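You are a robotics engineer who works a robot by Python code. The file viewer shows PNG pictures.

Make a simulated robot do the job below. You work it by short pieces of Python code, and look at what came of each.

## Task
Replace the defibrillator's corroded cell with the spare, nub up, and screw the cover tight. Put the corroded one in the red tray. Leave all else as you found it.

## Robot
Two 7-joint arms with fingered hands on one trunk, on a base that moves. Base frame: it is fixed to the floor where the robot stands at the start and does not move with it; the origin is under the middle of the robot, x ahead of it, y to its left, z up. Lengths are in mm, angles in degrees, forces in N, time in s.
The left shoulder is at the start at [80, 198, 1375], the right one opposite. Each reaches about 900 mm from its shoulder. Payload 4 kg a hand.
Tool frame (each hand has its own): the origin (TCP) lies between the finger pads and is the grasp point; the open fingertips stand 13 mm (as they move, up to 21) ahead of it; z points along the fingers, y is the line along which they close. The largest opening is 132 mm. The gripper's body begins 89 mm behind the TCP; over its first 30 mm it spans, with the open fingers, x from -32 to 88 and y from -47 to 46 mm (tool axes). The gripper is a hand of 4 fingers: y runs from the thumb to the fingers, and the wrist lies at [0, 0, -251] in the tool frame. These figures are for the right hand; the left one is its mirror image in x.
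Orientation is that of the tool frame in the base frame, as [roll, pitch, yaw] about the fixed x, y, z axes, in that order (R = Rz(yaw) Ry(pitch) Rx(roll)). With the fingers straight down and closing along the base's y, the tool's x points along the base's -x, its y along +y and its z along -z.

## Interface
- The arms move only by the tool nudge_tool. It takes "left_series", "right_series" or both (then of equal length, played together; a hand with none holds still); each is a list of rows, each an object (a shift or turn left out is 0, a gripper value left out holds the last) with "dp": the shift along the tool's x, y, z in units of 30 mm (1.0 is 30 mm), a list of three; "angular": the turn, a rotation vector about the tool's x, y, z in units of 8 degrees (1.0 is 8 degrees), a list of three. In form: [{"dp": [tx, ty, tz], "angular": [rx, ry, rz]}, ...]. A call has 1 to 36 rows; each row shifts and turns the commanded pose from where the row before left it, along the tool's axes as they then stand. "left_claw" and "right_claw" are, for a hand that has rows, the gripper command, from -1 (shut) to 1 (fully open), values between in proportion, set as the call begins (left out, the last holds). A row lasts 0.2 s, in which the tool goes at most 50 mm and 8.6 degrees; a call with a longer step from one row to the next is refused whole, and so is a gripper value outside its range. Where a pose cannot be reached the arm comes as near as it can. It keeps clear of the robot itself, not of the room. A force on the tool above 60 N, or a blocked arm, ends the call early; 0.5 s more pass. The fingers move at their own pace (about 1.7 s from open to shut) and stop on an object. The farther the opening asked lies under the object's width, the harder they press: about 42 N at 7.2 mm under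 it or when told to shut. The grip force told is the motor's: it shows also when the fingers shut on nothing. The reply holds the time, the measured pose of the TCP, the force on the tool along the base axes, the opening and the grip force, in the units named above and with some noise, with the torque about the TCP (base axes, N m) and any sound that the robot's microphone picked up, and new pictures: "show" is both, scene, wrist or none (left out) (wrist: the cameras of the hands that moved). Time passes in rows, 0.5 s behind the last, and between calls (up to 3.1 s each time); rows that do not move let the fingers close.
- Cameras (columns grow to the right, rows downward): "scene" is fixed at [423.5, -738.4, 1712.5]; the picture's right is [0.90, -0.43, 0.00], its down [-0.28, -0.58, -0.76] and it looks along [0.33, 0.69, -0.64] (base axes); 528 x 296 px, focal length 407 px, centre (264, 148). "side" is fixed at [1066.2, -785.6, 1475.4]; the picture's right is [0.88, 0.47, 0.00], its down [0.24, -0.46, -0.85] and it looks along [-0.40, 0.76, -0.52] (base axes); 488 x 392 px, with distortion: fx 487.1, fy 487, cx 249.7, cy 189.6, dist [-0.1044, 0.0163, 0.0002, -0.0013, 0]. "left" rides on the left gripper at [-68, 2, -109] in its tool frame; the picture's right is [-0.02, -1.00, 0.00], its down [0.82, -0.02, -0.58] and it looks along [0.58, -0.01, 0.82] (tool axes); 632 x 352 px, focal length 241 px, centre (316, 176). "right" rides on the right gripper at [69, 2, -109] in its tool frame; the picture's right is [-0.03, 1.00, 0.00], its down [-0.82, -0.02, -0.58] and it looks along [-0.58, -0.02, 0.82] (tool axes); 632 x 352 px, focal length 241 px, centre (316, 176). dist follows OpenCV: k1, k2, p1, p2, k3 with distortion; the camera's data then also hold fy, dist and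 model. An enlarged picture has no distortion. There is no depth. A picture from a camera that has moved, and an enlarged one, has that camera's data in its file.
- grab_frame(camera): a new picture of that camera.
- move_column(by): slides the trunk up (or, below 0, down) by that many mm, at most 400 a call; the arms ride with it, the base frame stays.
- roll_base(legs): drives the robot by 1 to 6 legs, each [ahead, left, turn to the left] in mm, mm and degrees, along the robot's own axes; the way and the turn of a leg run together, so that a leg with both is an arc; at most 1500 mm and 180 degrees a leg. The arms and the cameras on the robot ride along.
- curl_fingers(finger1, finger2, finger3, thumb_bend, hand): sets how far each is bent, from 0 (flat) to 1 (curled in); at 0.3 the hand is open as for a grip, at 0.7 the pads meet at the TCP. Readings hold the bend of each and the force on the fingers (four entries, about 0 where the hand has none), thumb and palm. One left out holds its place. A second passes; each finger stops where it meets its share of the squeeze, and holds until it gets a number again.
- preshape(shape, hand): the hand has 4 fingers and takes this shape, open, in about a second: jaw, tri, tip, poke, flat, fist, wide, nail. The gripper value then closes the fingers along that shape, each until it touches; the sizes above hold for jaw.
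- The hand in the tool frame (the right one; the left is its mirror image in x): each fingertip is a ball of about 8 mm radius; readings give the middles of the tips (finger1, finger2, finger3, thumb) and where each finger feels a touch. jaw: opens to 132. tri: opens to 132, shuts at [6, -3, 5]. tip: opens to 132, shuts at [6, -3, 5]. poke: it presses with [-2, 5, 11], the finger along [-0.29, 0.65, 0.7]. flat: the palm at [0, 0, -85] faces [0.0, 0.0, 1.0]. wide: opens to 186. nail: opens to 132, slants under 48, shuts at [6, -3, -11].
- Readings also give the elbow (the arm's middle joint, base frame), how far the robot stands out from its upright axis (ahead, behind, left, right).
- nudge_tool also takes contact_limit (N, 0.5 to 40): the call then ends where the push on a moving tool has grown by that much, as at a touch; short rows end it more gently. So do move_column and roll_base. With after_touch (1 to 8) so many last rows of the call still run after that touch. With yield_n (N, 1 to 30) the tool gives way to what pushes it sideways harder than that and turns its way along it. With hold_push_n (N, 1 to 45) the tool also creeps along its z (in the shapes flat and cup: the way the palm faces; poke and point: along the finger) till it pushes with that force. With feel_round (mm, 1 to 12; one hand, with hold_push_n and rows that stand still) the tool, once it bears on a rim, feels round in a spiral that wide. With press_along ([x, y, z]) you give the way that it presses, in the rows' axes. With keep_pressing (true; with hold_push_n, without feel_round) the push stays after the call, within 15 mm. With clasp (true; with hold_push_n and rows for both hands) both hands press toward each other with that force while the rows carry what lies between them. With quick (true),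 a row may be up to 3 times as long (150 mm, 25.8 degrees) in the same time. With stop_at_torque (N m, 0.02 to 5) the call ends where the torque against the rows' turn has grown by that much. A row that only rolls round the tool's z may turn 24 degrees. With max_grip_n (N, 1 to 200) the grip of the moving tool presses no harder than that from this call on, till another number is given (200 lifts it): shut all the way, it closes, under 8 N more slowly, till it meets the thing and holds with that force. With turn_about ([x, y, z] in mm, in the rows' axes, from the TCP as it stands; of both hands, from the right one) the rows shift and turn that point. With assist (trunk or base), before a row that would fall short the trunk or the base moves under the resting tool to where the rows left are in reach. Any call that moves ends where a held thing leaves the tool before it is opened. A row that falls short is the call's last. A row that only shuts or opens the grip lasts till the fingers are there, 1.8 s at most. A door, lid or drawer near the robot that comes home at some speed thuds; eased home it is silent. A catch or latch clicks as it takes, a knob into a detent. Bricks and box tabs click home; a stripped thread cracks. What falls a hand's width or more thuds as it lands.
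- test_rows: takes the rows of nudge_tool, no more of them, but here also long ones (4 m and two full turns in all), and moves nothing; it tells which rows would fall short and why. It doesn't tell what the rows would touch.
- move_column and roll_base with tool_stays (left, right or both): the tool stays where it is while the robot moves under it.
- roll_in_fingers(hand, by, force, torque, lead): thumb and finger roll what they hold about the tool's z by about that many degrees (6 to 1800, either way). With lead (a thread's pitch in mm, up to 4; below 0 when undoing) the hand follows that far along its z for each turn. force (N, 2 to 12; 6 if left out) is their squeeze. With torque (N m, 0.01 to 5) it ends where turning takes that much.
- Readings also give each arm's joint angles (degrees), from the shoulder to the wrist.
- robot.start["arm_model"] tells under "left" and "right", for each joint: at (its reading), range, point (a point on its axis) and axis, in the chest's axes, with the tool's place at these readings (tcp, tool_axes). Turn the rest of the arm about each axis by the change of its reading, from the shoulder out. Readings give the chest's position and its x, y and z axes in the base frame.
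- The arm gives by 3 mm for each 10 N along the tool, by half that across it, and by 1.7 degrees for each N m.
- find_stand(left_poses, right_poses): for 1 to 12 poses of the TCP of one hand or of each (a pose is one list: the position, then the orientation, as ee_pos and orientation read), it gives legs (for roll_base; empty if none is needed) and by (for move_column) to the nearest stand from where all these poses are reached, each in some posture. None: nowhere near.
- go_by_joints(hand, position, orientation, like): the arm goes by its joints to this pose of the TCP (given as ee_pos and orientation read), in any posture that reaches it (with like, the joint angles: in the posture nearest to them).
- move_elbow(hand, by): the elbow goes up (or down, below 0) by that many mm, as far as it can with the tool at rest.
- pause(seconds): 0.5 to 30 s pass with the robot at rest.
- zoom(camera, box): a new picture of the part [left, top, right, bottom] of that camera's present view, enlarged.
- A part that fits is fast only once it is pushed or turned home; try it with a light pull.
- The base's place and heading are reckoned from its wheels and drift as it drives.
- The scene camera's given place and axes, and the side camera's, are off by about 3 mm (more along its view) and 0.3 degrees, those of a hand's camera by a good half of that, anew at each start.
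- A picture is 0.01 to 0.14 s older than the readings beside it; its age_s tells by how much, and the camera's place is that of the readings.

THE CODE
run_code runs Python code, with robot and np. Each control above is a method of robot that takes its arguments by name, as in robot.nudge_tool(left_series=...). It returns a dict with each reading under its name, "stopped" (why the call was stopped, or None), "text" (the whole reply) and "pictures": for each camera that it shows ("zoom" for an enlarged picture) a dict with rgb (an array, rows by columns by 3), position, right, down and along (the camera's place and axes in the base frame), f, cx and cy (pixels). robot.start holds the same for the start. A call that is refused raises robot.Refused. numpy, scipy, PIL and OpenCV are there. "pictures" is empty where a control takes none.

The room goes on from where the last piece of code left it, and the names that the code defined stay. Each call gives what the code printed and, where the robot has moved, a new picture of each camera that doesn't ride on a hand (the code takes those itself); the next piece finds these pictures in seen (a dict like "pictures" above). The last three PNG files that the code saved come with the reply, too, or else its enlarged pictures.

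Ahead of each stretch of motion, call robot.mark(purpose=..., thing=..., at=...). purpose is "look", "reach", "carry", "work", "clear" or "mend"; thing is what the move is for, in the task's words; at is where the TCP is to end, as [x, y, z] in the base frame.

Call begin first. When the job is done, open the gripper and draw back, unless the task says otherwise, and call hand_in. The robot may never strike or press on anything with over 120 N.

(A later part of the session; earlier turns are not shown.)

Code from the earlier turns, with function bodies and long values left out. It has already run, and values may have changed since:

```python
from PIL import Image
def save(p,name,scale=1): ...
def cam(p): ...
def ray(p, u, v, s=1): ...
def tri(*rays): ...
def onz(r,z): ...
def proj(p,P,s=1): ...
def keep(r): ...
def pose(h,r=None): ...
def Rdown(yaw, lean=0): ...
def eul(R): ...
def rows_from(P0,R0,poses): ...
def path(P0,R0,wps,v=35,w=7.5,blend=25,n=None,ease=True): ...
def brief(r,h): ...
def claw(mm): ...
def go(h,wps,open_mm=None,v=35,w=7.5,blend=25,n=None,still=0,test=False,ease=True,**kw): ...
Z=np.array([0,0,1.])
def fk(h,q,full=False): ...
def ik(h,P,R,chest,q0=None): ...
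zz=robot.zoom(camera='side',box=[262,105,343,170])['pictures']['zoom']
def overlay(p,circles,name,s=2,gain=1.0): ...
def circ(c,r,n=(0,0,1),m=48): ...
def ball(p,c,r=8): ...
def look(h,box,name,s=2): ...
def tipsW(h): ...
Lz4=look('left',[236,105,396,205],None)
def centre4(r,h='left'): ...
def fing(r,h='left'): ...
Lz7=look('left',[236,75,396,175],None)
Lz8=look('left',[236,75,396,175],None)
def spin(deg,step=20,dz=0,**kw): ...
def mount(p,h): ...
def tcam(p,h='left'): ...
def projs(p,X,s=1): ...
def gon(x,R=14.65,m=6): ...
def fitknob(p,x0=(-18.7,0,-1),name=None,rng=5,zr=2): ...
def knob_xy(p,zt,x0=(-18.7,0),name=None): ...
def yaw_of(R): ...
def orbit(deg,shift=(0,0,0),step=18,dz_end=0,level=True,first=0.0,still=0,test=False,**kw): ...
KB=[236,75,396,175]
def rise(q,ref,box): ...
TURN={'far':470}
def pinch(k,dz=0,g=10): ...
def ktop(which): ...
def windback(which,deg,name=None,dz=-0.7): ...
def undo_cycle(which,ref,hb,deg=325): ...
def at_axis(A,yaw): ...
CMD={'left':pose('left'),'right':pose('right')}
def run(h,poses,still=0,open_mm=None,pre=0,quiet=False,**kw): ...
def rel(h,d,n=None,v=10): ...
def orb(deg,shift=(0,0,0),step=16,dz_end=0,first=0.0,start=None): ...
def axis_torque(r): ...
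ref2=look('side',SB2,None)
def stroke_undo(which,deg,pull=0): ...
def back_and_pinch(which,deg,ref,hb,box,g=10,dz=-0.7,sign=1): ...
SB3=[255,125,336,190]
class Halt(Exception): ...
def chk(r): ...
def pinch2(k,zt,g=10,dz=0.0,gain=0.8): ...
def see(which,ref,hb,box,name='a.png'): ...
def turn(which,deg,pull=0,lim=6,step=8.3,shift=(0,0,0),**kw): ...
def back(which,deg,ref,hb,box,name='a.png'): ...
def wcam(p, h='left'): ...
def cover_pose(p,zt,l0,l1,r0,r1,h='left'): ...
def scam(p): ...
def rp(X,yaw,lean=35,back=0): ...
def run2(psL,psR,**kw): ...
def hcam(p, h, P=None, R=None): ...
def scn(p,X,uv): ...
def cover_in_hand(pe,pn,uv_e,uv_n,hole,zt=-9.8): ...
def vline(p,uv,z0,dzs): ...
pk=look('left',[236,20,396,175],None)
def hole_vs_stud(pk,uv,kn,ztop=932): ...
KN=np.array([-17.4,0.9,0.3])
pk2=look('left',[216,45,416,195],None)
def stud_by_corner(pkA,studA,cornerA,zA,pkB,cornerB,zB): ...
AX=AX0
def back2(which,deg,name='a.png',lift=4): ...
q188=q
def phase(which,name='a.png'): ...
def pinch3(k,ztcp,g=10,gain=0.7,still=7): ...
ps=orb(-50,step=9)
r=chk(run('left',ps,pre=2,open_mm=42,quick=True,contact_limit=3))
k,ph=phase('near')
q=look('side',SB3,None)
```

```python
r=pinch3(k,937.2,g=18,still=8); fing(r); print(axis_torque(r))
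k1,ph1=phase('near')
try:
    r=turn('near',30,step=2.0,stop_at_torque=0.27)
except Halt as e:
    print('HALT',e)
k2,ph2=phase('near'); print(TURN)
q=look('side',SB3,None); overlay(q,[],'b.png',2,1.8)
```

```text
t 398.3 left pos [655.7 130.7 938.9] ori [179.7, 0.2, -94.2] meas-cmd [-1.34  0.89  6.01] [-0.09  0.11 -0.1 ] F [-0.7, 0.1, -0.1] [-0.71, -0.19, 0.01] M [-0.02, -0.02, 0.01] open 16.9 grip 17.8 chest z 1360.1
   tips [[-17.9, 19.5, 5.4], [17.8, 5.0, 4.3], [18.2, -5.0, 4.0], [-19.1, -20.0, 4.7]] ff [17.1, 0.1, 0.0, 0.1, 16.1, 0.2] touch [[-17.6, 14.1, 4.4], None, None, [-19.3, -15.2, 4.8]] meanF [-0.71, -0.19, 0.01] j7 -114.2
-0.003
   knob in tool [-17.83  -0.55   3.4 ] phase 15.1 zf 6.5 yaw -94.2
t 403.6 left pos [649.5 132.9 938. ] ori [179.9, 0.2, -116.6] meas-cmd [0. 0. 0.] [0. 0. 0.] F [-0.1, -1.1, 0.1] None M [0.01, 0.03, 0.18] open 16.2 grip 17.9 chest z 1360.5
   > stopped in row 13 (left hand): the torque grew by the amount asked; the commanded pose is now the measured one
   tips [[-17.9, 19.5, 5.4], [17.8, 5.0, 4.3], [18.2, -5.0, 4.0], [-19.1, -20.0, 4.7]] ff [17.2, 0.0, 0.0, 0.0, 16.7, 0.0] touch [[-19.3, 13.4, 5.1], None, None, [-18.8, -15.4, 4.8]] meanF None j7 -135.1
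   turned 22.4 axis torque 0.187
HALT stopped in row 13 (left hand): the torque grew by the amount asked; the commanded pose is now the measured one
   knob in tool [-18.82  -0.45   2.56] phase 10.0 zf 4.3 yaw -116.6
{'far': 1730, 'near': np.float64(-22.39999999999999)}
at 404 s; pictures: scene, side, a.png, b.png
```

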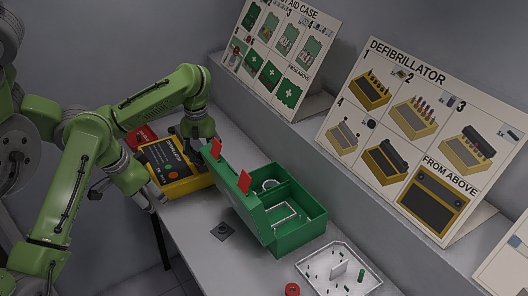

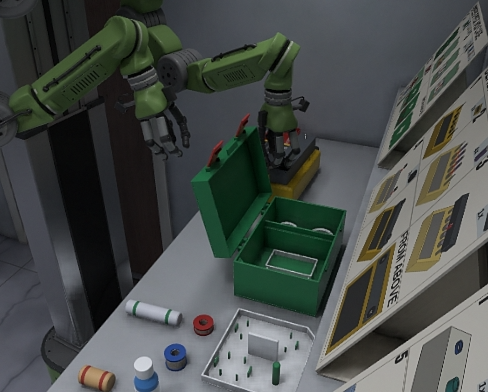

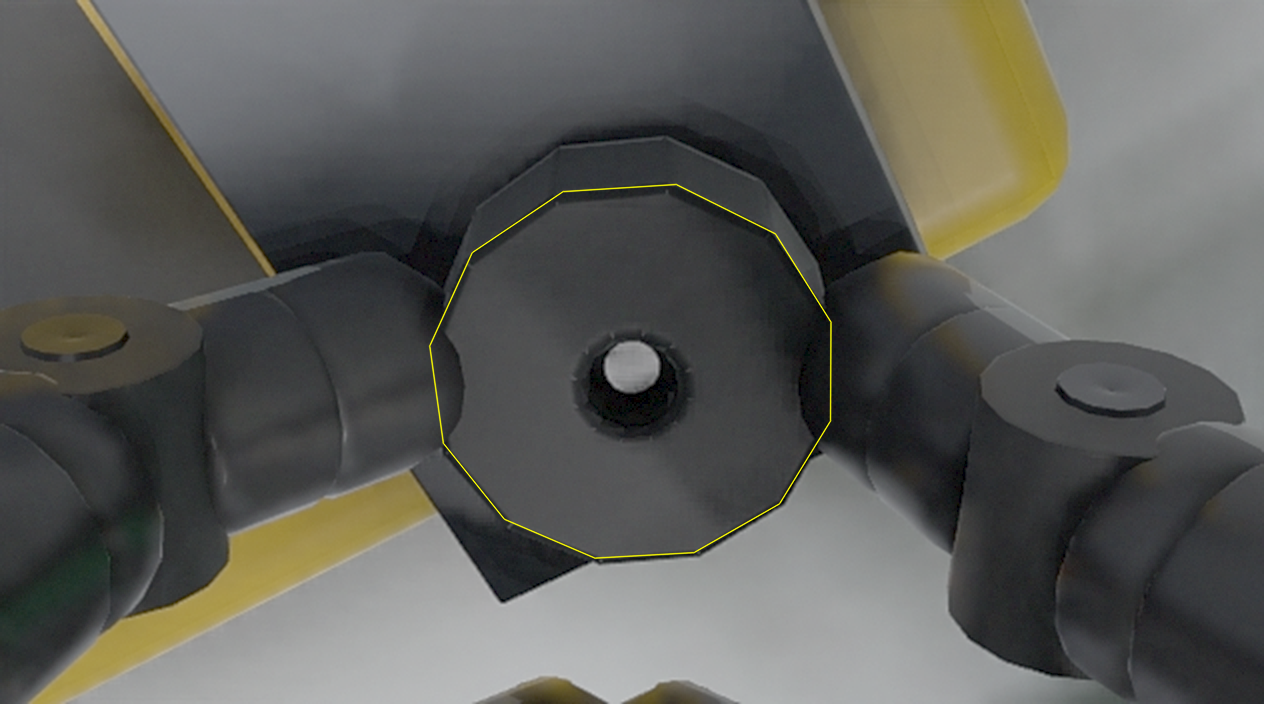

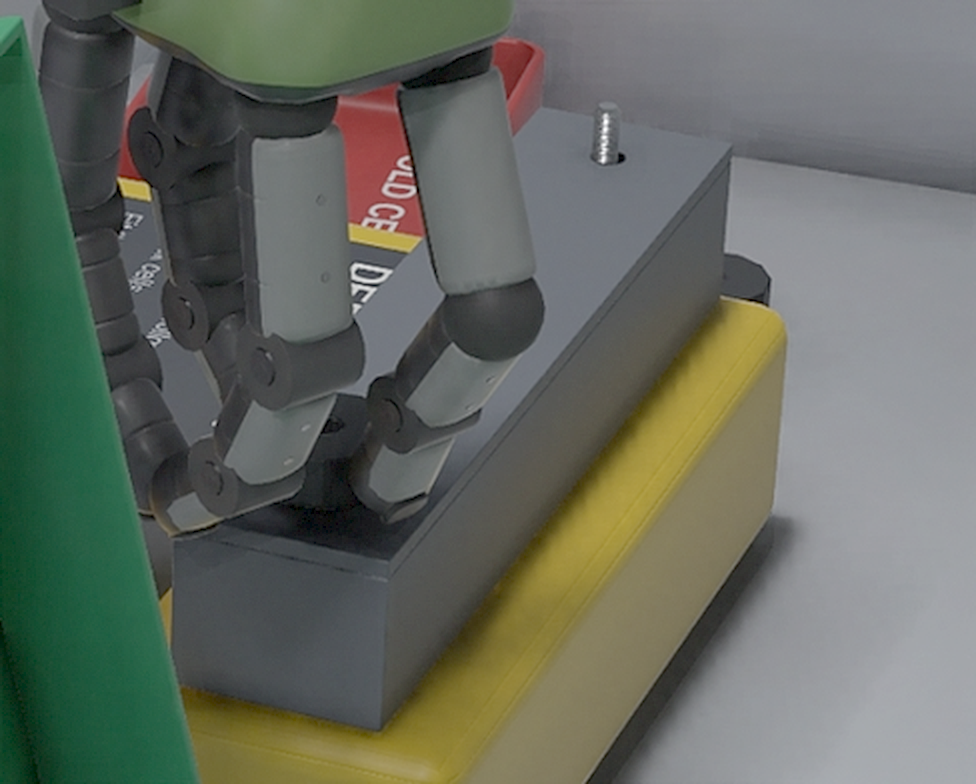

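```python
for n,v in list(globals().items()):
    if isinstance(v,dict) and 'rgb' in v:
        ps=v.get('pose',{}).get('left')
        print(n,v['rgb'].shape,round(float(v['f'])),np.round(v['position']),None if ps is None else (np.round(ps[0],1),round(yaw_of(ps[1]),1)))
    elif isinstance(v,dict) and any(isinstance(x,dict) and 'rgb' in x for x in v.values()):
        print(n,'dict',list(v.keys()))
import os,glob
print(sorted(glob.glob('*.png')))
```

```text
seen dict ['scene', 'side']
zs (296, 528, 3) 1337 [ 424. -738. 1712.] None
zd (392, 488, 3) 2230 [1066. -786. 1475.] None
zc (296, 528, 3) 2675 [ 424. -738. 1712.] None
z1 (296, 528, 3) 860 [ 424. -738. 1712.] None
z2 (392, 488, 3) 857 [1066. -786. 1475.] None
z3 (352, 632, 3) 607 [ 248.  -23. 1135.] None
p (352, 632, 3) 850 [ 675.  196. 1045.] (array([652.7, 130.2, 937.4]), np.float64(-110.2))
q (392, 488, 3) 2917 [1066. -786. 1475.] (array([649.5, 132.9, 938. ]), np.float64(-116.6))
L1 (352, 632, 3) 241 [ 679.  430. 1102.] None
Lz1 (352, 632, 3) 944 [ 679.  430. 1102.] None
L2 (352, 632, 3) 241 [ 654.  259. 1082.] None
zz (392, 488, 3) 2905 [1066. -786. 1475.] None
Lz2 (352, 632, 3) 1307 [ 654.  259. 1082.] None
Lz3 (352, 632, 3) 654 [ 654.  259. 1082.] None
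c (352, 632, 3) 566 [593. 143. 998.] (array([756. , 375. , 903.3]), np.float64(96.4))
Lz4 (352, 632, 3) 850 [ 652.  250. 1046.] (array([642.1, 318.9, 937.8]), np.float64(97.3))
zz4 (392, 488, 3) 2905 [1066. -786. 1475.] (array([642.1, 318.9, 937.8]), np.float64(97.3))
Lz5 (352, 632, 3) 850 [ 652.  249. 1044.] (array([643.5, 317.6, 935.4]), np.float64(97.4))
zz5 (392, 488, 3) 2905 [1066. -786. 1475.] (array([643.5, 317.6, 935.4]), np.float64(97.4))
Lz6 (352, 632, 3) 850 [ 653.  247. 1046.] (array([642. , 315.6, 937.3]), np.float64(97.3))
zz6 (392, 488, 3) 2905 [1066. -786. 1475.] (array([642. , 315.6, 937.3]), np.float64(97.3))
Lz7 (352, 632, 3) 850 [ 651.  266. 1044.] (array([639.8, 334.2, 935.2]), np.float64(97.3))
Lz8 (352, 632, 3) 850 [ 651.  266. 1044.] (array([639.6, 334.1, 935.4]), np.float64(97.2))
zz8 (392, 488, 3) 2905 [1066. -786. 1475.] (array([639.6, 334.1, 935.4]), np.float64(97.2))
Lz9 (352, 632, 3) 850 [ 689.  340. 1043.] (array([628.5, 308.1, 933.9]), np.float64(-152.7))
zz9 (392, 488, 3) 2905 [1066. -786. 1475.] (array([628.5, 308.1, 933.9]), np.float64(-152.7))
Lz10 (352, 632, 3) 850 [ 683.  351. 1044.] (array([627.5, 309.7, 936.5]), np.float64(-142.8))
zz10 (392, 488, 3) 2905 [1066. -786. 1475.] (array([627.5, 309.7, 936.5]), np.float64(-142.8))
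ref2 (392, 488, 3) 2917 [1066. -786. 1475.] (array([660.6, 125.4, 934.7]), np.float64(-105.1))
q1 (392, 488, 3) 1717 [1066. -786. 1475.] (array([675.7, 126.4, 935.5]), np.float64(-69.8))
q2 (296, 528, 3) 1204 [ 424. -738. 1712.] (array([675.7, 126.4, 935.5]), np.float64(-69.8))
Lf (352, 632, 3) 241 [834. 181. 980.] None
Rf (352, 632, 3) 410 [ 435.  -24. 1134.] (array([519.4, 447.7, 854.1]), np.float64(96.9))
q3 (392, 488, 3) 2909 [1066. -786. 1475.] (array([675.7, 126.4, 935.5]), np.float64(-69.8))
q4 (296, 528, 3) 2407 [ 424. -738. 1712.] (array([675.7, 126.4, 935.5]), np.float64(-69.8))
ref3 (392, 488, 3) 2917 [1066. -786. 1475.] (array([667.6, 148.6, 936.6]), np.float64(-91.7))
Lc (352, 632, 3) 241 [ 672.  183. 1072.] None
w (352, 632, 3) 654 [517. -67. 966.] (array([756.1, 374.7, 903.3]), np.float64(96.4))
Lc2 (352, 632, 3) 241 [ 661.  164. 1036.] None
Lc3 (352, 632, 3) 241 [765. 306. 956.] None
Q1 (392, 488, 3) 2917 [1066. -786. 1475.] (array([757.1, 375.9, 848.9]), np.float64(96.3))
Q2 (296, 528, 3) 2407 [ 424. -738. 1712.] (array([757.1, 375.9, 848.9]), np.float64(96.3))
LcPK (352, 632, 3) 241 [766. 308. 956.] None
b (352, 632, 3) 850 [  67.   13. 1057.] (array([641.6, 143.8, 945.3]), np.float64(-169.2))
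Lb (352, 632, 3) 425 [ 660.  164. 1054.] (array([653.5, 232.4, 945.9]), np.float64(93.9))
Lb2 (352, 632, 3) 1062 [ 659.  170. 1020.] (array([652.6, 236.7, 910.6]), np.float64(93.9))
SOCK_L (352, 632, 3) 772 [ 656.  169. 1040.] (array([649.2, 236.7, 931.2]), np.float64(93.9))
Rz (352, 632, 3) 1307 [ 435.  -24. 1134.] (array([519.4, 447.7, 854.1]), np.float64(96.9))
Rs (352, 632, 3) 654 [516. -67. 965.] (array([756.1, 374.7, 903.3]), np.float64(96.4))
Rs2 (352, 632, 3) 708 [537. -64. 924.] (array([755.9, 374.8, 903.4]), np.float64(96.4))
qq (296, 528, 3) 2407 [ 433. -735. 1712.] (array([755.9, 374.8, 903.4]), np.float64(96.4))
Rs3 (352, 632, 3) 708 [534. -63. 922.] (array([755.9, 374.8, 903.4]), np.float64(96.4))
Rs4 (352, 632, 3) 708 [533. -64. 940.] (array([755.9, 374.8, 903.5]), np.float64(96.4))
Rh (352, 632, 3) 566 [590. 139. 978.] (array([756.2, 375.2, 903.2]), np.float64(96.4))
Qh (392, 488, 3) 2917 [1066. -786. 1475.] (array([756.2, 375.2, 903.2]), np.float64(96.4))
Q3 (392, 488, 3) 2917 [1066. -786. 1475.] (array([755. , 375. , 849.6]), np.float64(96.4))
Q4 (296, 528, 3) 2407 [ 424. -738. 1712.] (array([755. , 375. , 849.6]), np.float64(96.4))
Lc4 (352, 632, 3) 241 [765. 306. 957.] None
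pe (352, 632, 3) 1307 [ 660.  162. 1017.] (array([650.8, 230.7, 908.9]), np.float64(96.0))
pn (352, 632, 3) 848 [767. 305. 958.] (array([756.3, 374.6, 849.2]), np.float64(96.4))
Qa (392, 488, 3) 2917 [1066. -786. 1475.] (array([659.3, 130.2, 938.4]), np.float64(-89.3))
Qb (296, 528, 3) 2407 [ 424. -738. 1712.] (array([638.9, 145.4, 953.1]), np.float64(-169.2))
Lc5 (352, 632, 3) 241 [ 664.  162. 1037.] None
pk (352, 632, 3) 548 [ 706.  157. 1115.] (array([ 640.5,  144.4, 1007.2]), np.float64(-169.2))
pk2 (352, 632, 3) 566 [ 705.  159. 1063.] (array([638.9, 145.4, 953.1]), np.float64(-169.2))
ref4 (392, 488, 3) 2917 [1066. -786. 1475.] (array([659.3, 130.2, 938.4]), np.float64(-89.3))
q5 (392, 488, 3) 2917 [1066. -786. 1475.] (array([652.7, 130.2, 937.4]), np.float64(-110.2))
q188 (392, 488, 3) 2917 [1066. -786. 1475.] (array([641.6, 146.1, 937.9]), np.float64(-172.3))
p0 (352, 632, 3) 850 [ 691.  184. 1047.] (array([645.9, 134.4, 938.6]), np.float64(-131.8))
['a.png', 'b.png', 'c.png']
at 404 s; pictures: none, as the robot has not moved
```

```python
overlay(zz,[],'a.png',2,1.8); overlay(ref2,[],'b.png',2,1.8); overlay(Lz4,[],'c.png',2,1.8)
print(zz['cx'],zz['cy'],zz['along'],q['along'])
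```

```text
-73.3 508.5 [-0.4   0.76 -0.52] [-0.4   0.76 -0.52]
at 404 s; pictures: a.png, b.png, c.png
```

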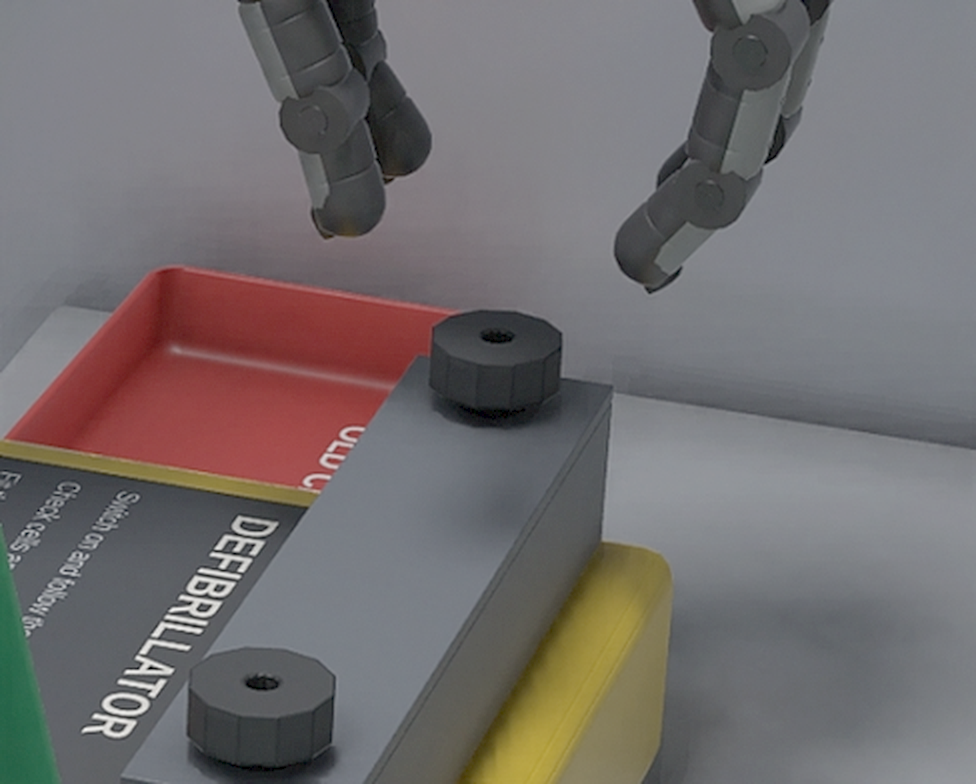

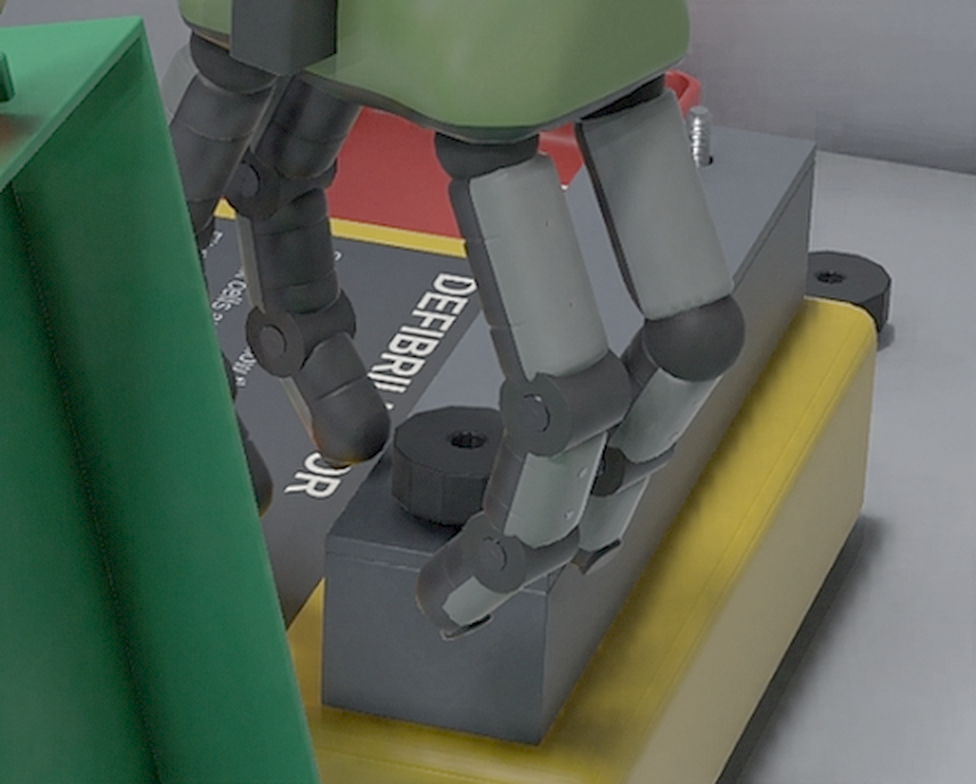

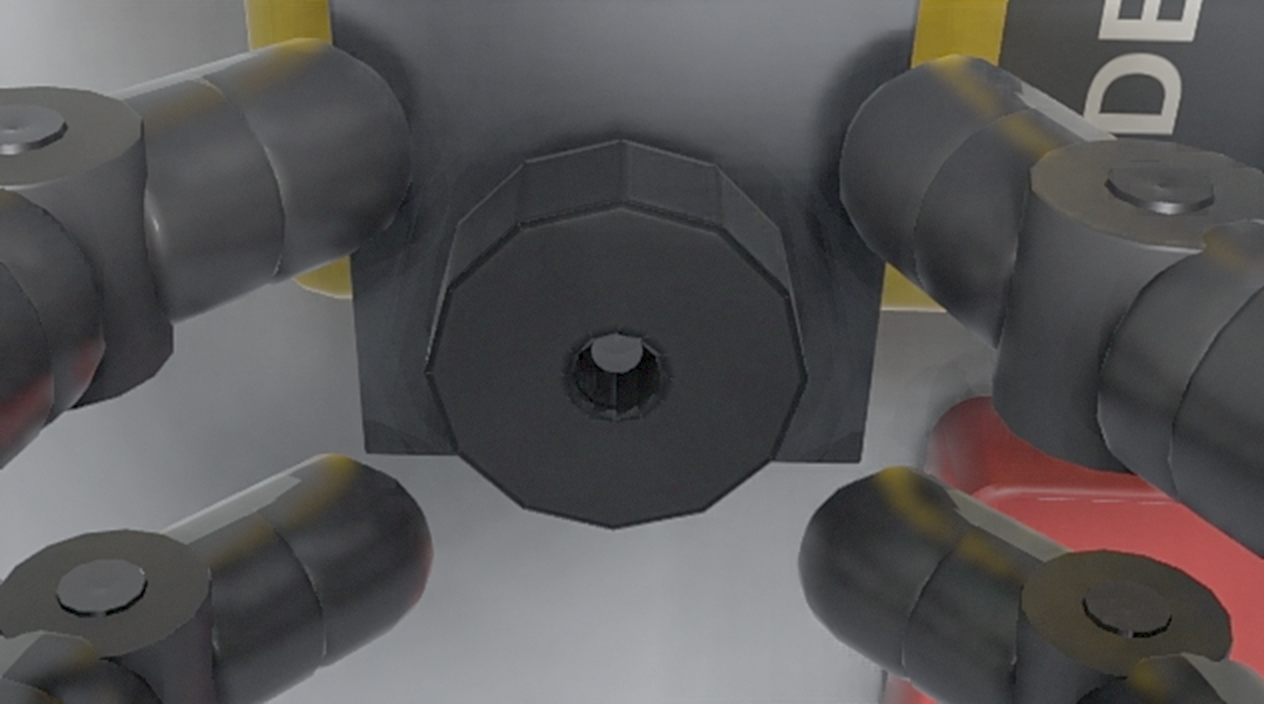

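```python
pnow=look('left',KB,None)
def crop(p,c,r=60,s=5):
    x,y=c; im=p['rgb'][y-r:y+r,x-r:x+r].astype(float); im=(255*(im/255)**(1/2.0)).astype(np.uint8)
    return np.array(Image.fromarray(im).resize((2*r*s,2*r*s),Image.LANCZOS))
overlay(Lz7,[],'b.png',2,1.8)
print([ (p['cx'],p['cy']) for p in (Lz7,Lz8,pnow)])
cs=[]
for p_ in (Lz7,pnow):
    u=projs(tcam(p_),np.array([-18.2,0,0.0 if p_ is Lz7 else 2.5]))[0]; cs.append(crop(p_,(int(u[0]),int(u[1]))))
Image.fromarray(np.hstack(cs)).save('a.png')
```

```text
[(316.0, 355.5), (316.0, 355.5), (316.0, 355.5)]
at 404 s; pictures: b.png, a.png
```

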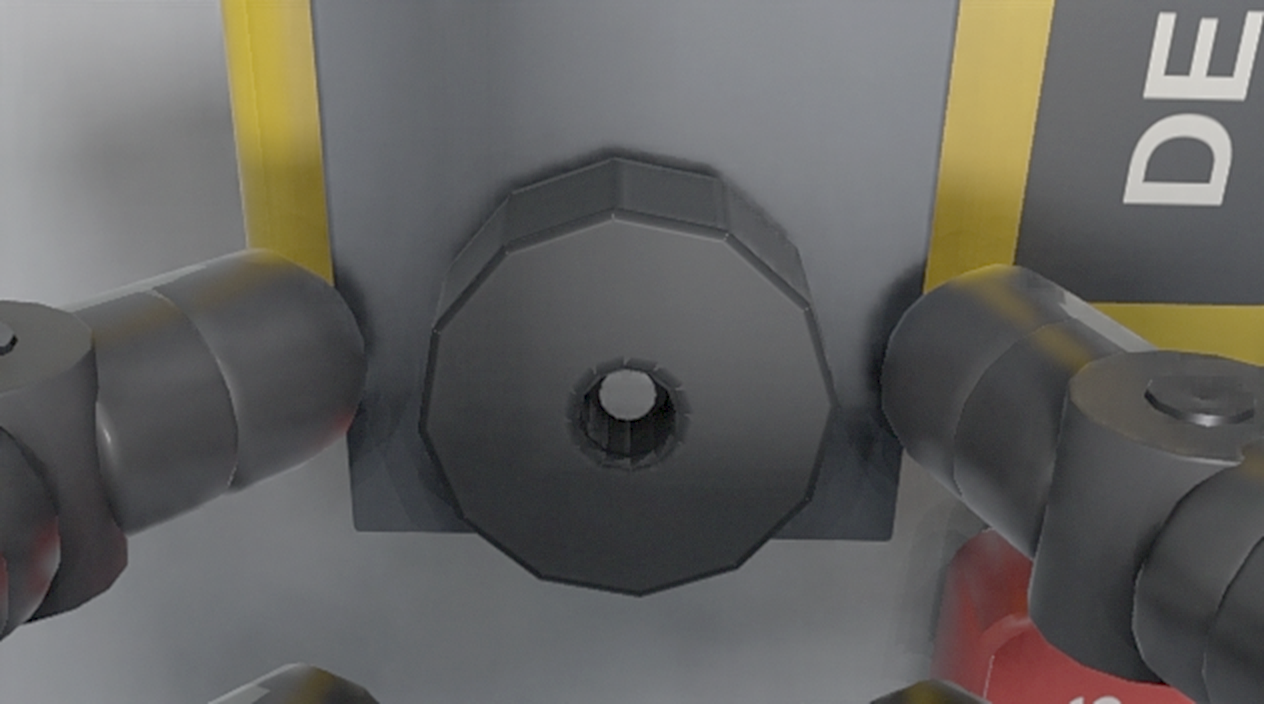

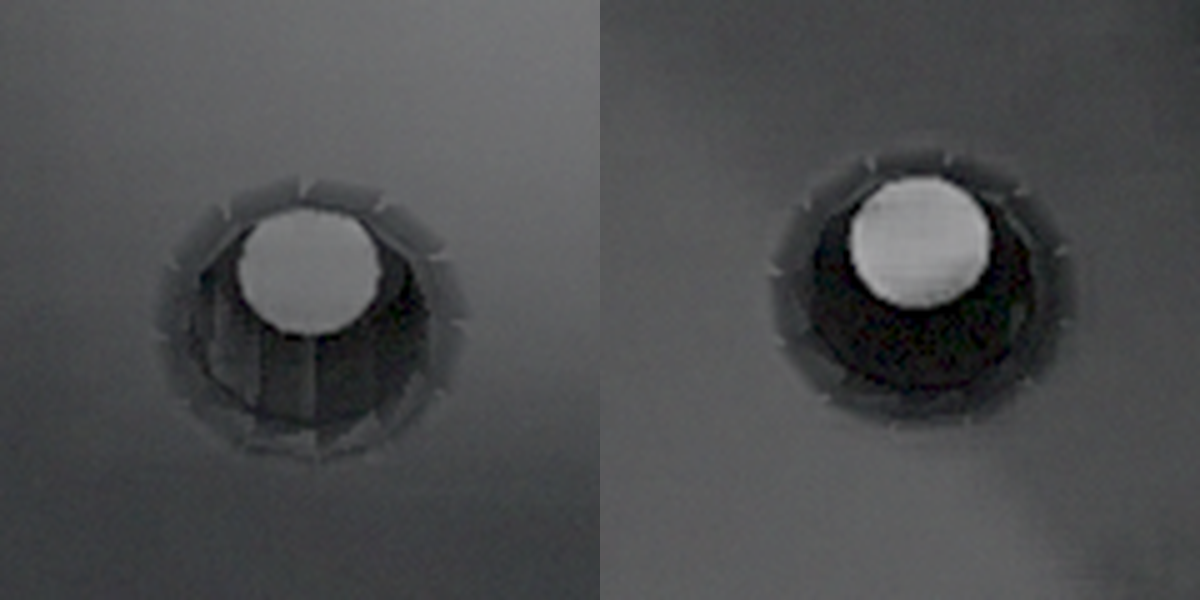

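```python
print(onz(ray(q188,718,277,2),835.4), 'near hole',onz(ray(q188,323,424,2),935.7),'far stud',onz(ray(q188,607,105,2),932))
P0,R0=CMD['left']; A0=P0+R0.apply(AX); y0=yaw_of(R0); print(A0,y0)
NUT=np.array([632.5,438.0,835.4])
wps=[at_axis(A0+Z*28,y0+8),at_axis([648,320,985],10),at_axis([634,432,950],90),at_axis([*NUT[:2],862],97.3)]
ps=path(P0,R0,wps,v=28,w=10,blend=18); print(len(ps))
for P,R in ps: print(np.round(P+R.apply(AX)),round(yaw_of(R)),end=' | ')
t=robot.test_rows(left_series=rows_from(P0,R0,ps)); print(t['text'][:600])
```

```text
[632.29 444.01 835.4 ] near hole [655.16 153.65 935.7 ] far stud [644.77 326.87 932.  ]
[657.65 149.17 938.06] -116.6
27
[658. 149. 948.] -114 | [657. 152. 963.] -108 | [656. 166. 968.] -99 | [654. 182. 969.] -89 | [652. 197. 971.] -80 | [650. 212. 972.] -70 | [649. 226. 974.] -60 | [647. 239. 975.] -51 | [646. 252. 977.] -41 | [645. 265. 978.] -32 | [645. 278. 980.] -22 | [645. 290. 981.] -13 | [646. 303. 983.] -3 | [647. 315. 984.] 6 | [646. 327. 982.] 16 | [643. 340. 978.] 25 | [641. 352. 974.] 35 | [639. 365. 970.] 44 | [638. 378. 966.] 54 | [636. 392. 962.] 64 | [635. 406. 957.] 73 | [635. 420. 953.] 82 | [634. 431. 943.] 90 | [633. 434. 917.] 93 | [633. 436. 891.] 95 | [633. 437. 871.] 97 | [632. 438. 862.] 97 | every row is in reach
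left fingertips at the last pose, as now bent (base frame): [[653.0, 440.0, 857.0], [635.0, 474.0, 858.0], [625.0, 473.0, 858.0], [615.0, 434.0, 857.0]]
at 404 s; pictures: scene, side
```

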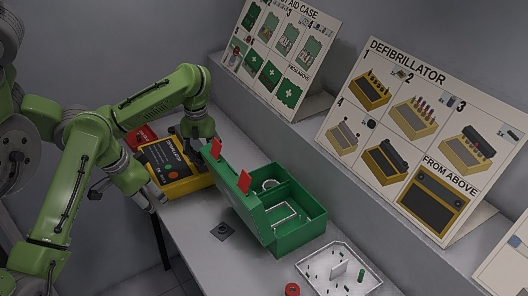

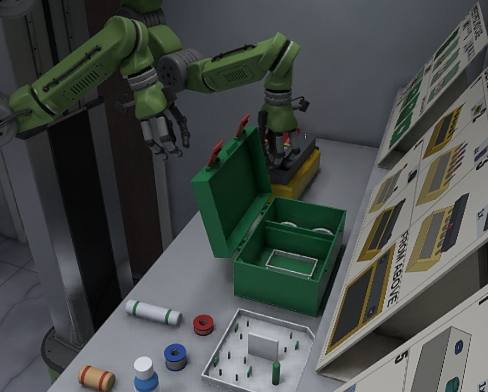

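```python
NUT=np.array([634.0,438.0,835.4])
wps=[at_axis(A0+Z*30,y0+8),at_axis([648,320,985],10),at_axis([635,432,950],90),at_axis([*NUT[:2],861],97.3)]
ps=path(P0,R0,wps,v=28,w=10,blend=18)
robot.mark(purpose='reach',thing="cover's far knob nut",at=np.round(ps[-1][0]).tolist())
r=chk(run('left',ps,pre=3,open_mm=48,quick=True)); fing(r)
p=look('left',[236,50,396,160],None); P,R=pose('left'); zt=P[2]-835.4
k,ph,zf=knob_xy(p,zt,name='a.png'); print(k,ph,zf,zt,P+R.apply(k))
L=robot.grab_frame(camera='left')['pictures']['left']; overlay(L,[],'b.png',2,1.5)
```

```text
t 411.1 left pos [633.1 459.1 862.2] ori [179.8, 0.1, 97.2] meas-cmd [1.41 3.05 1.2 ] [-0.07 -0.21 -0.1 ] F [-0.2, 0.2, 0.6] None M [-0.01, -0.01, 0.03] open 48.6 grip 0.1 chest z 1359.8
   tips [[-17.8, 31.8, 4.8], [18.8, 30.9, 4.8], [18.0, -32.2, 4.9], [-18.2, -31.5, 4.6]] ff [0.0, 0.0, 0.1, 0.0, 0.2, 0.0] touch None meanF None j7 7.0
[-19.53  -3.21  26.8 ] 13.28908833716961 29.078681154002712 26.800000000000068 [632.46 439.29 835.42]
at 411 s; pictures: scene, side, a.png, b.png
```

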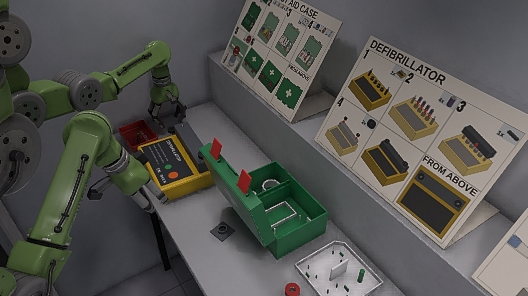

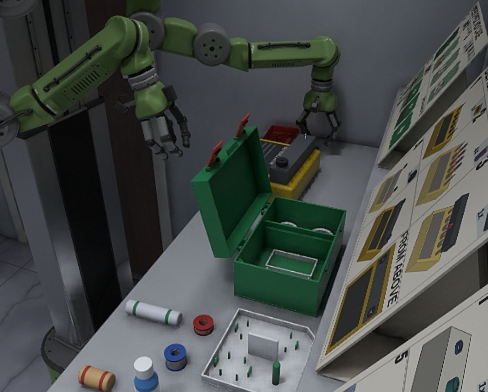

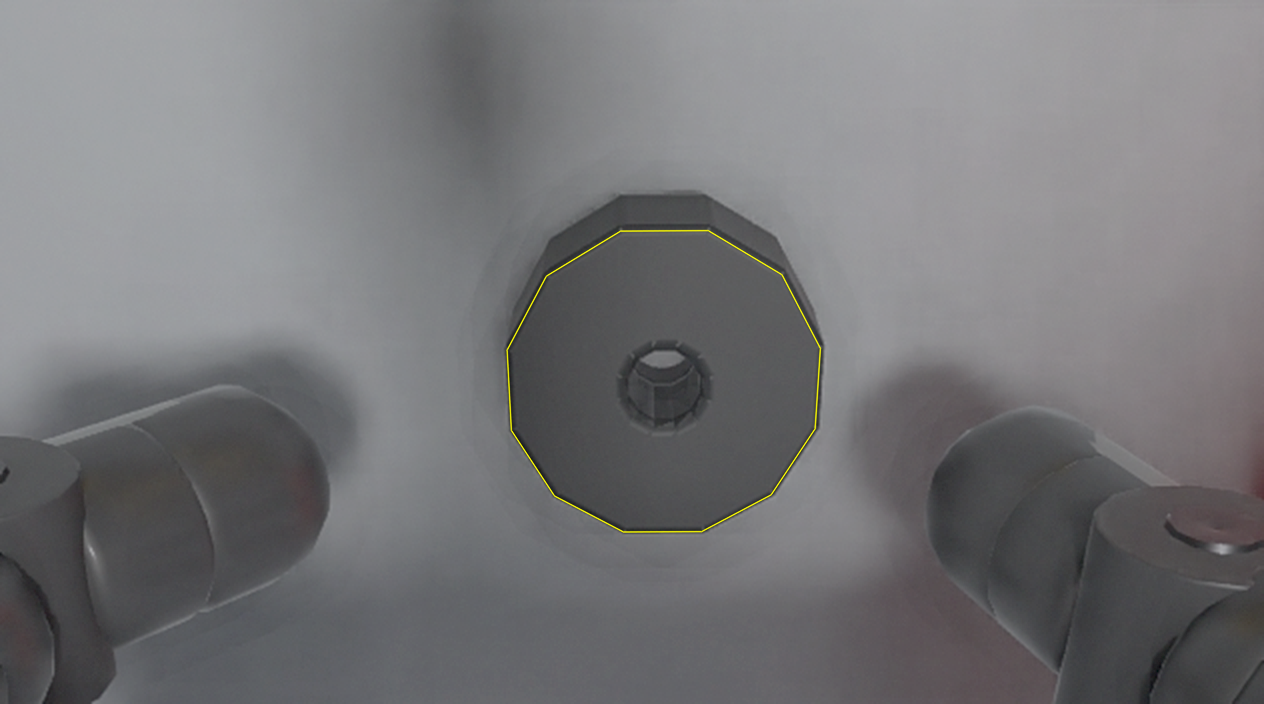

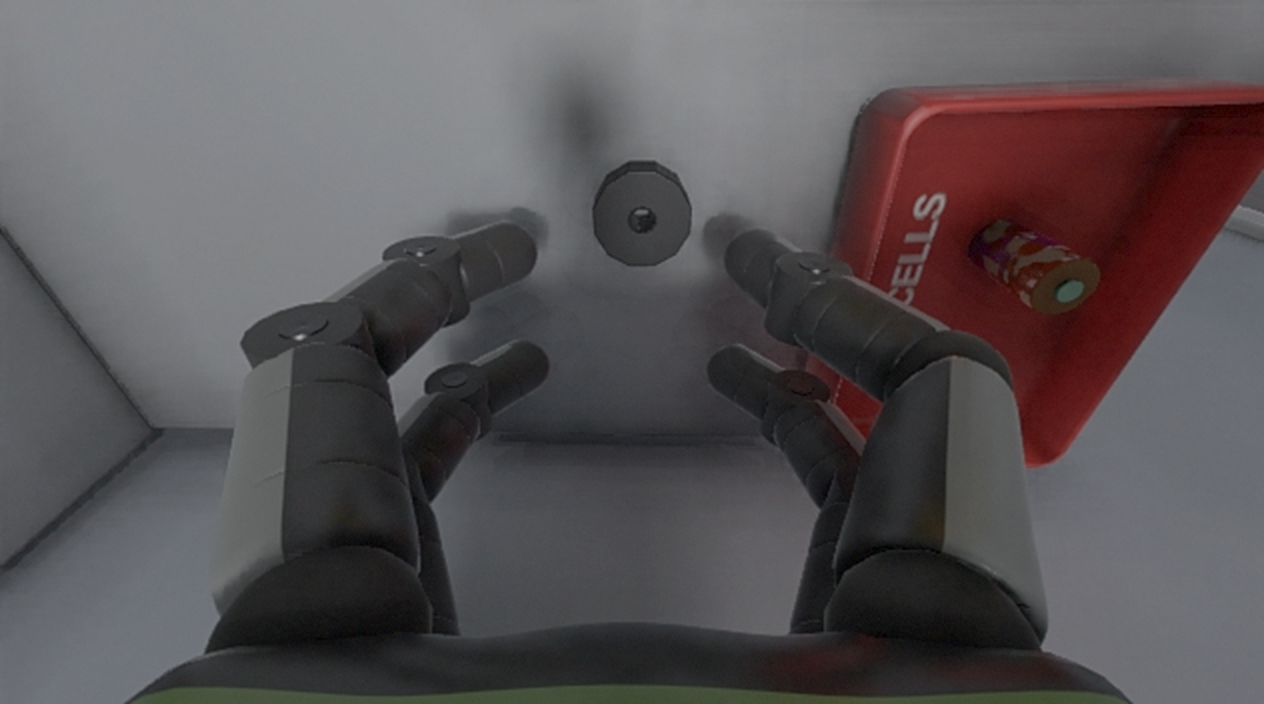

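```python
P0,R0=CMD['left']
ps=path(P0,R0,[at_axis([631.8,437.8,848],97.3),at_axis([631.8,437.8,835.6],97.3)],v=6,blend=4)
r=chk(run('left',ps,still=1,contact_limit=3)); fing(r)
p=look('left',KB,None); P,R=pose('left'); zt=P[2]-835.4
k,ph,zf=knob_xy(p,zt,name='a.png'); print(k,ph,zf,zt,P+R.apply(k))
```

```text
t 412.9 left pos [632.7 455.8 835.6] ori [179.8, 0.0, 97.2] meas-cmd [ 3.21 -0.05  0.  ] [ 0.03 -0.2  -0.1 ] F [1.1, 0.1, -0.1] None M [0.01, 0.0, 0.0] open 48.6 grip 0.1 chest z 1359.7
   tips [[-17.8, 31.8, 4.8], [18.8, 30.9, 4.8], [18.0, -32.2, 4.9], [-18.2, -31.5, 4.6]] ff [0.0, 0.0, 0.0, 0.0, 0.1, 0.0] touch None meanF None j7 5.0
[-16.31  -2.03   0.2 ] 13.570913692222675 1.3998892397486213 0.20000000000004547 [632.73 439.36 835.39]
at 413 s; pictures: scene, side, a.png
```

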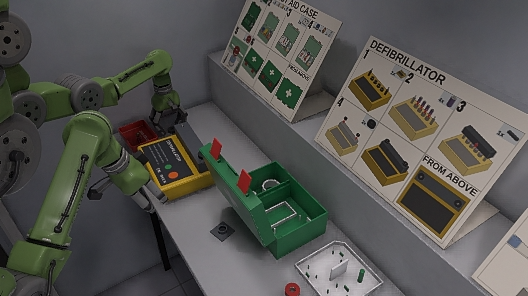

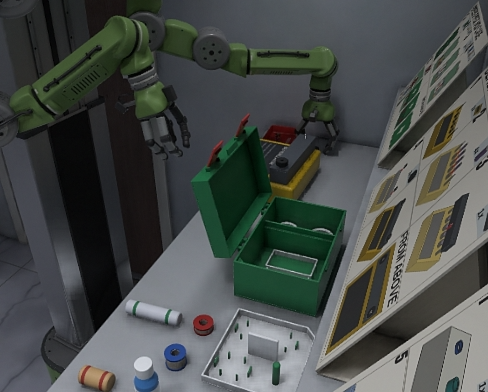

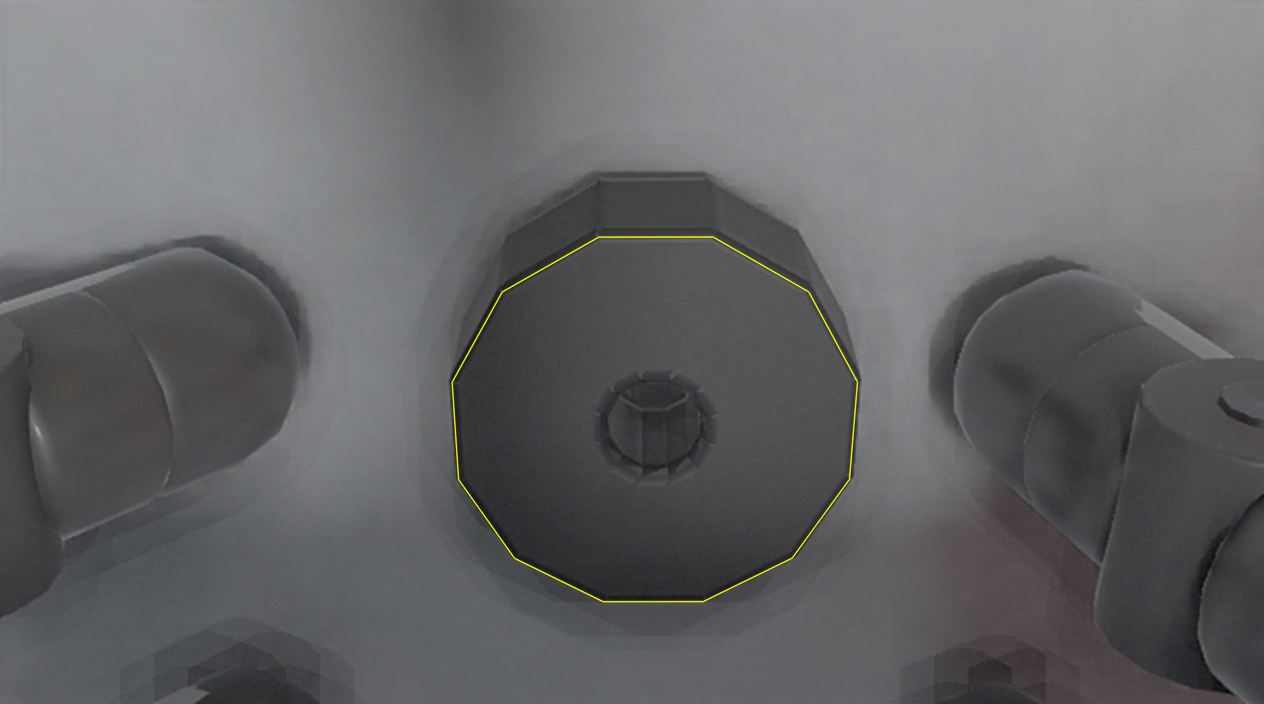

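```python
r=chk(run('left',rel('left',[1.5,-1.7,-0.4],n=1),still=8,left_claw=-1,max_grip_n=10)); fing(r)
p=look('left',KB,None); P,R=pose('left'); zt=P[2]-835.4
k,ph,zf=knob_xy(p,zt,name='a.png'); print(k,ph,zf,zt,P+R.apply(k))
```

```text
t 415.2 left pos [630.6 457.  835.4] ori [179.8, 0.0, 97.2] meas-cmd [ 2.99 -0.12 -0.6 ] [ 0.03 -0.2  -0.1 ] F [0.7, 0.5, 0.3] [0.12, -0.06, 0.21] M [-0.04, 0.0, -0.01] open 15.9 grip 0.1 chest z 1359.7
   tips [[-18.7, 24.0, 4.9], [17.8, 5.6, 5.8], [17.8, -8.3, 6.5], [-18.3, -21.5, 5.5]] ff [0.0, 0.0, 0.0, 0.0, 0.3, 0.0] touch None meanF [0.12, -0.06, 0.21] j7 4.9
[-18.29   1.36   0.  ] 12.571324921456789 3.095562973311302 0.0 [634.24 439.02 835.4 ]
at 415 s; pictures: scene, side, a.png
```

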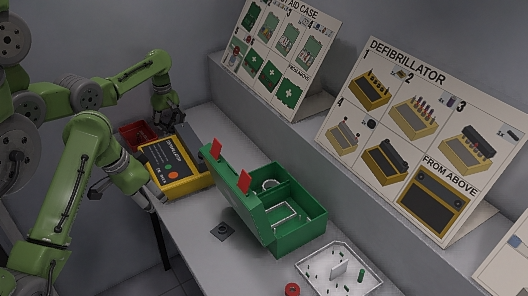

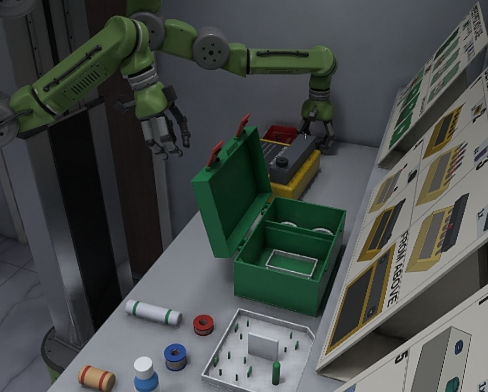

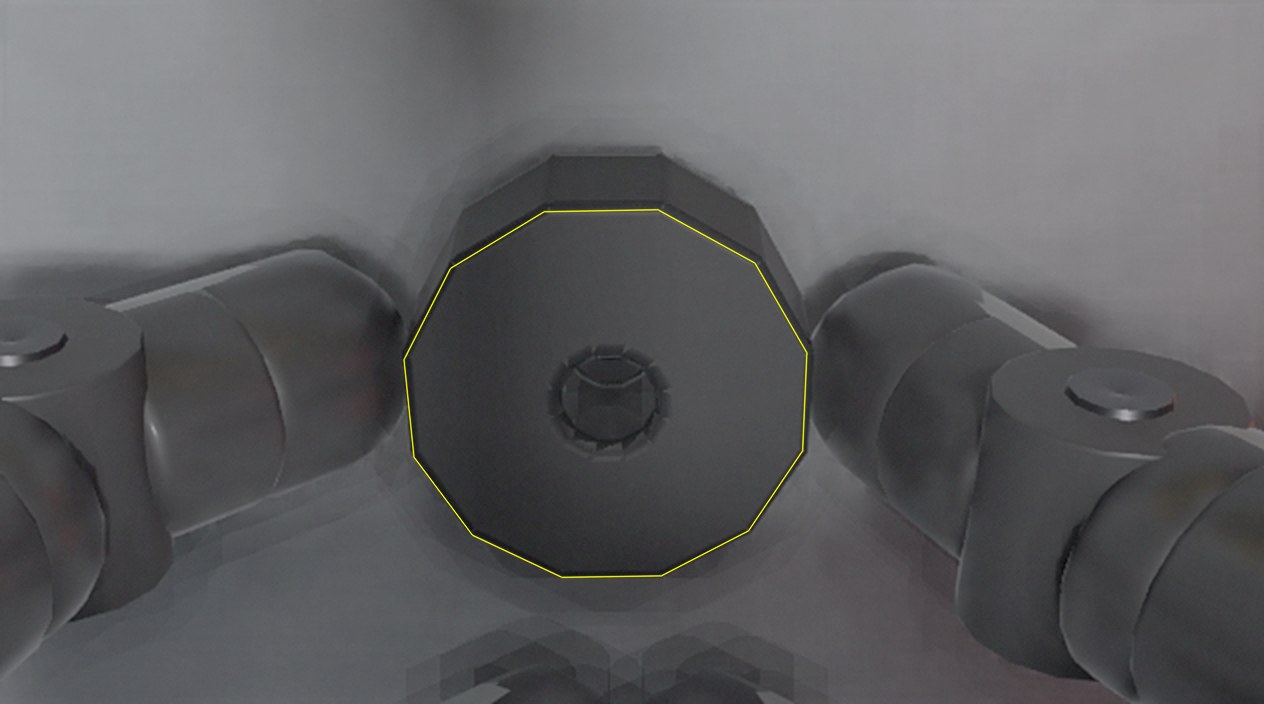

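```python
r=keep(robot.pause(seconds=0.6)); print(pose('left')[0],r['left_opening'],r['left_finger_force']); fing(r)
p=look('left',KB,None); P,R=pose('left'); zt=P[2]-835.4
k,ph,zf=knob_xy(p,zt,name='a.png'); print(k,ph,zf,zt,P+R.apply(k))
print('KN earlier',KN)
overlay(pk,[],'b.png',2,1.6); overlay(pk2,[],'c.png',2,1.6)
```

```text
[630.6 456.9 835.3] 13.9 9.8
   tips [[-17.7, 20.8, 5.4], [17.8, 4.9, 5.3], [17.4, -5.7, 5.1], [-17.6, -18.9, 4.0]] ff [7.6, 0.0, 0.0, 0.1, 7.6, 0.1] touch [[-19.2, 15.8, 5.0], None, None, [-18.6, -12.4, 5.1]] meanF [-0.15, 0.05, 0.17] j7 4.9
[-18.2    1.46  -0.1 ] 11.455088653053892 3.054915287263605 -0.10000000000002274 [634.33 439.03 835.41]
KN earlier [-17.4   0.9   0.3]
at 416 s; pictures: scene, side, a.png, b.png, c.png
```

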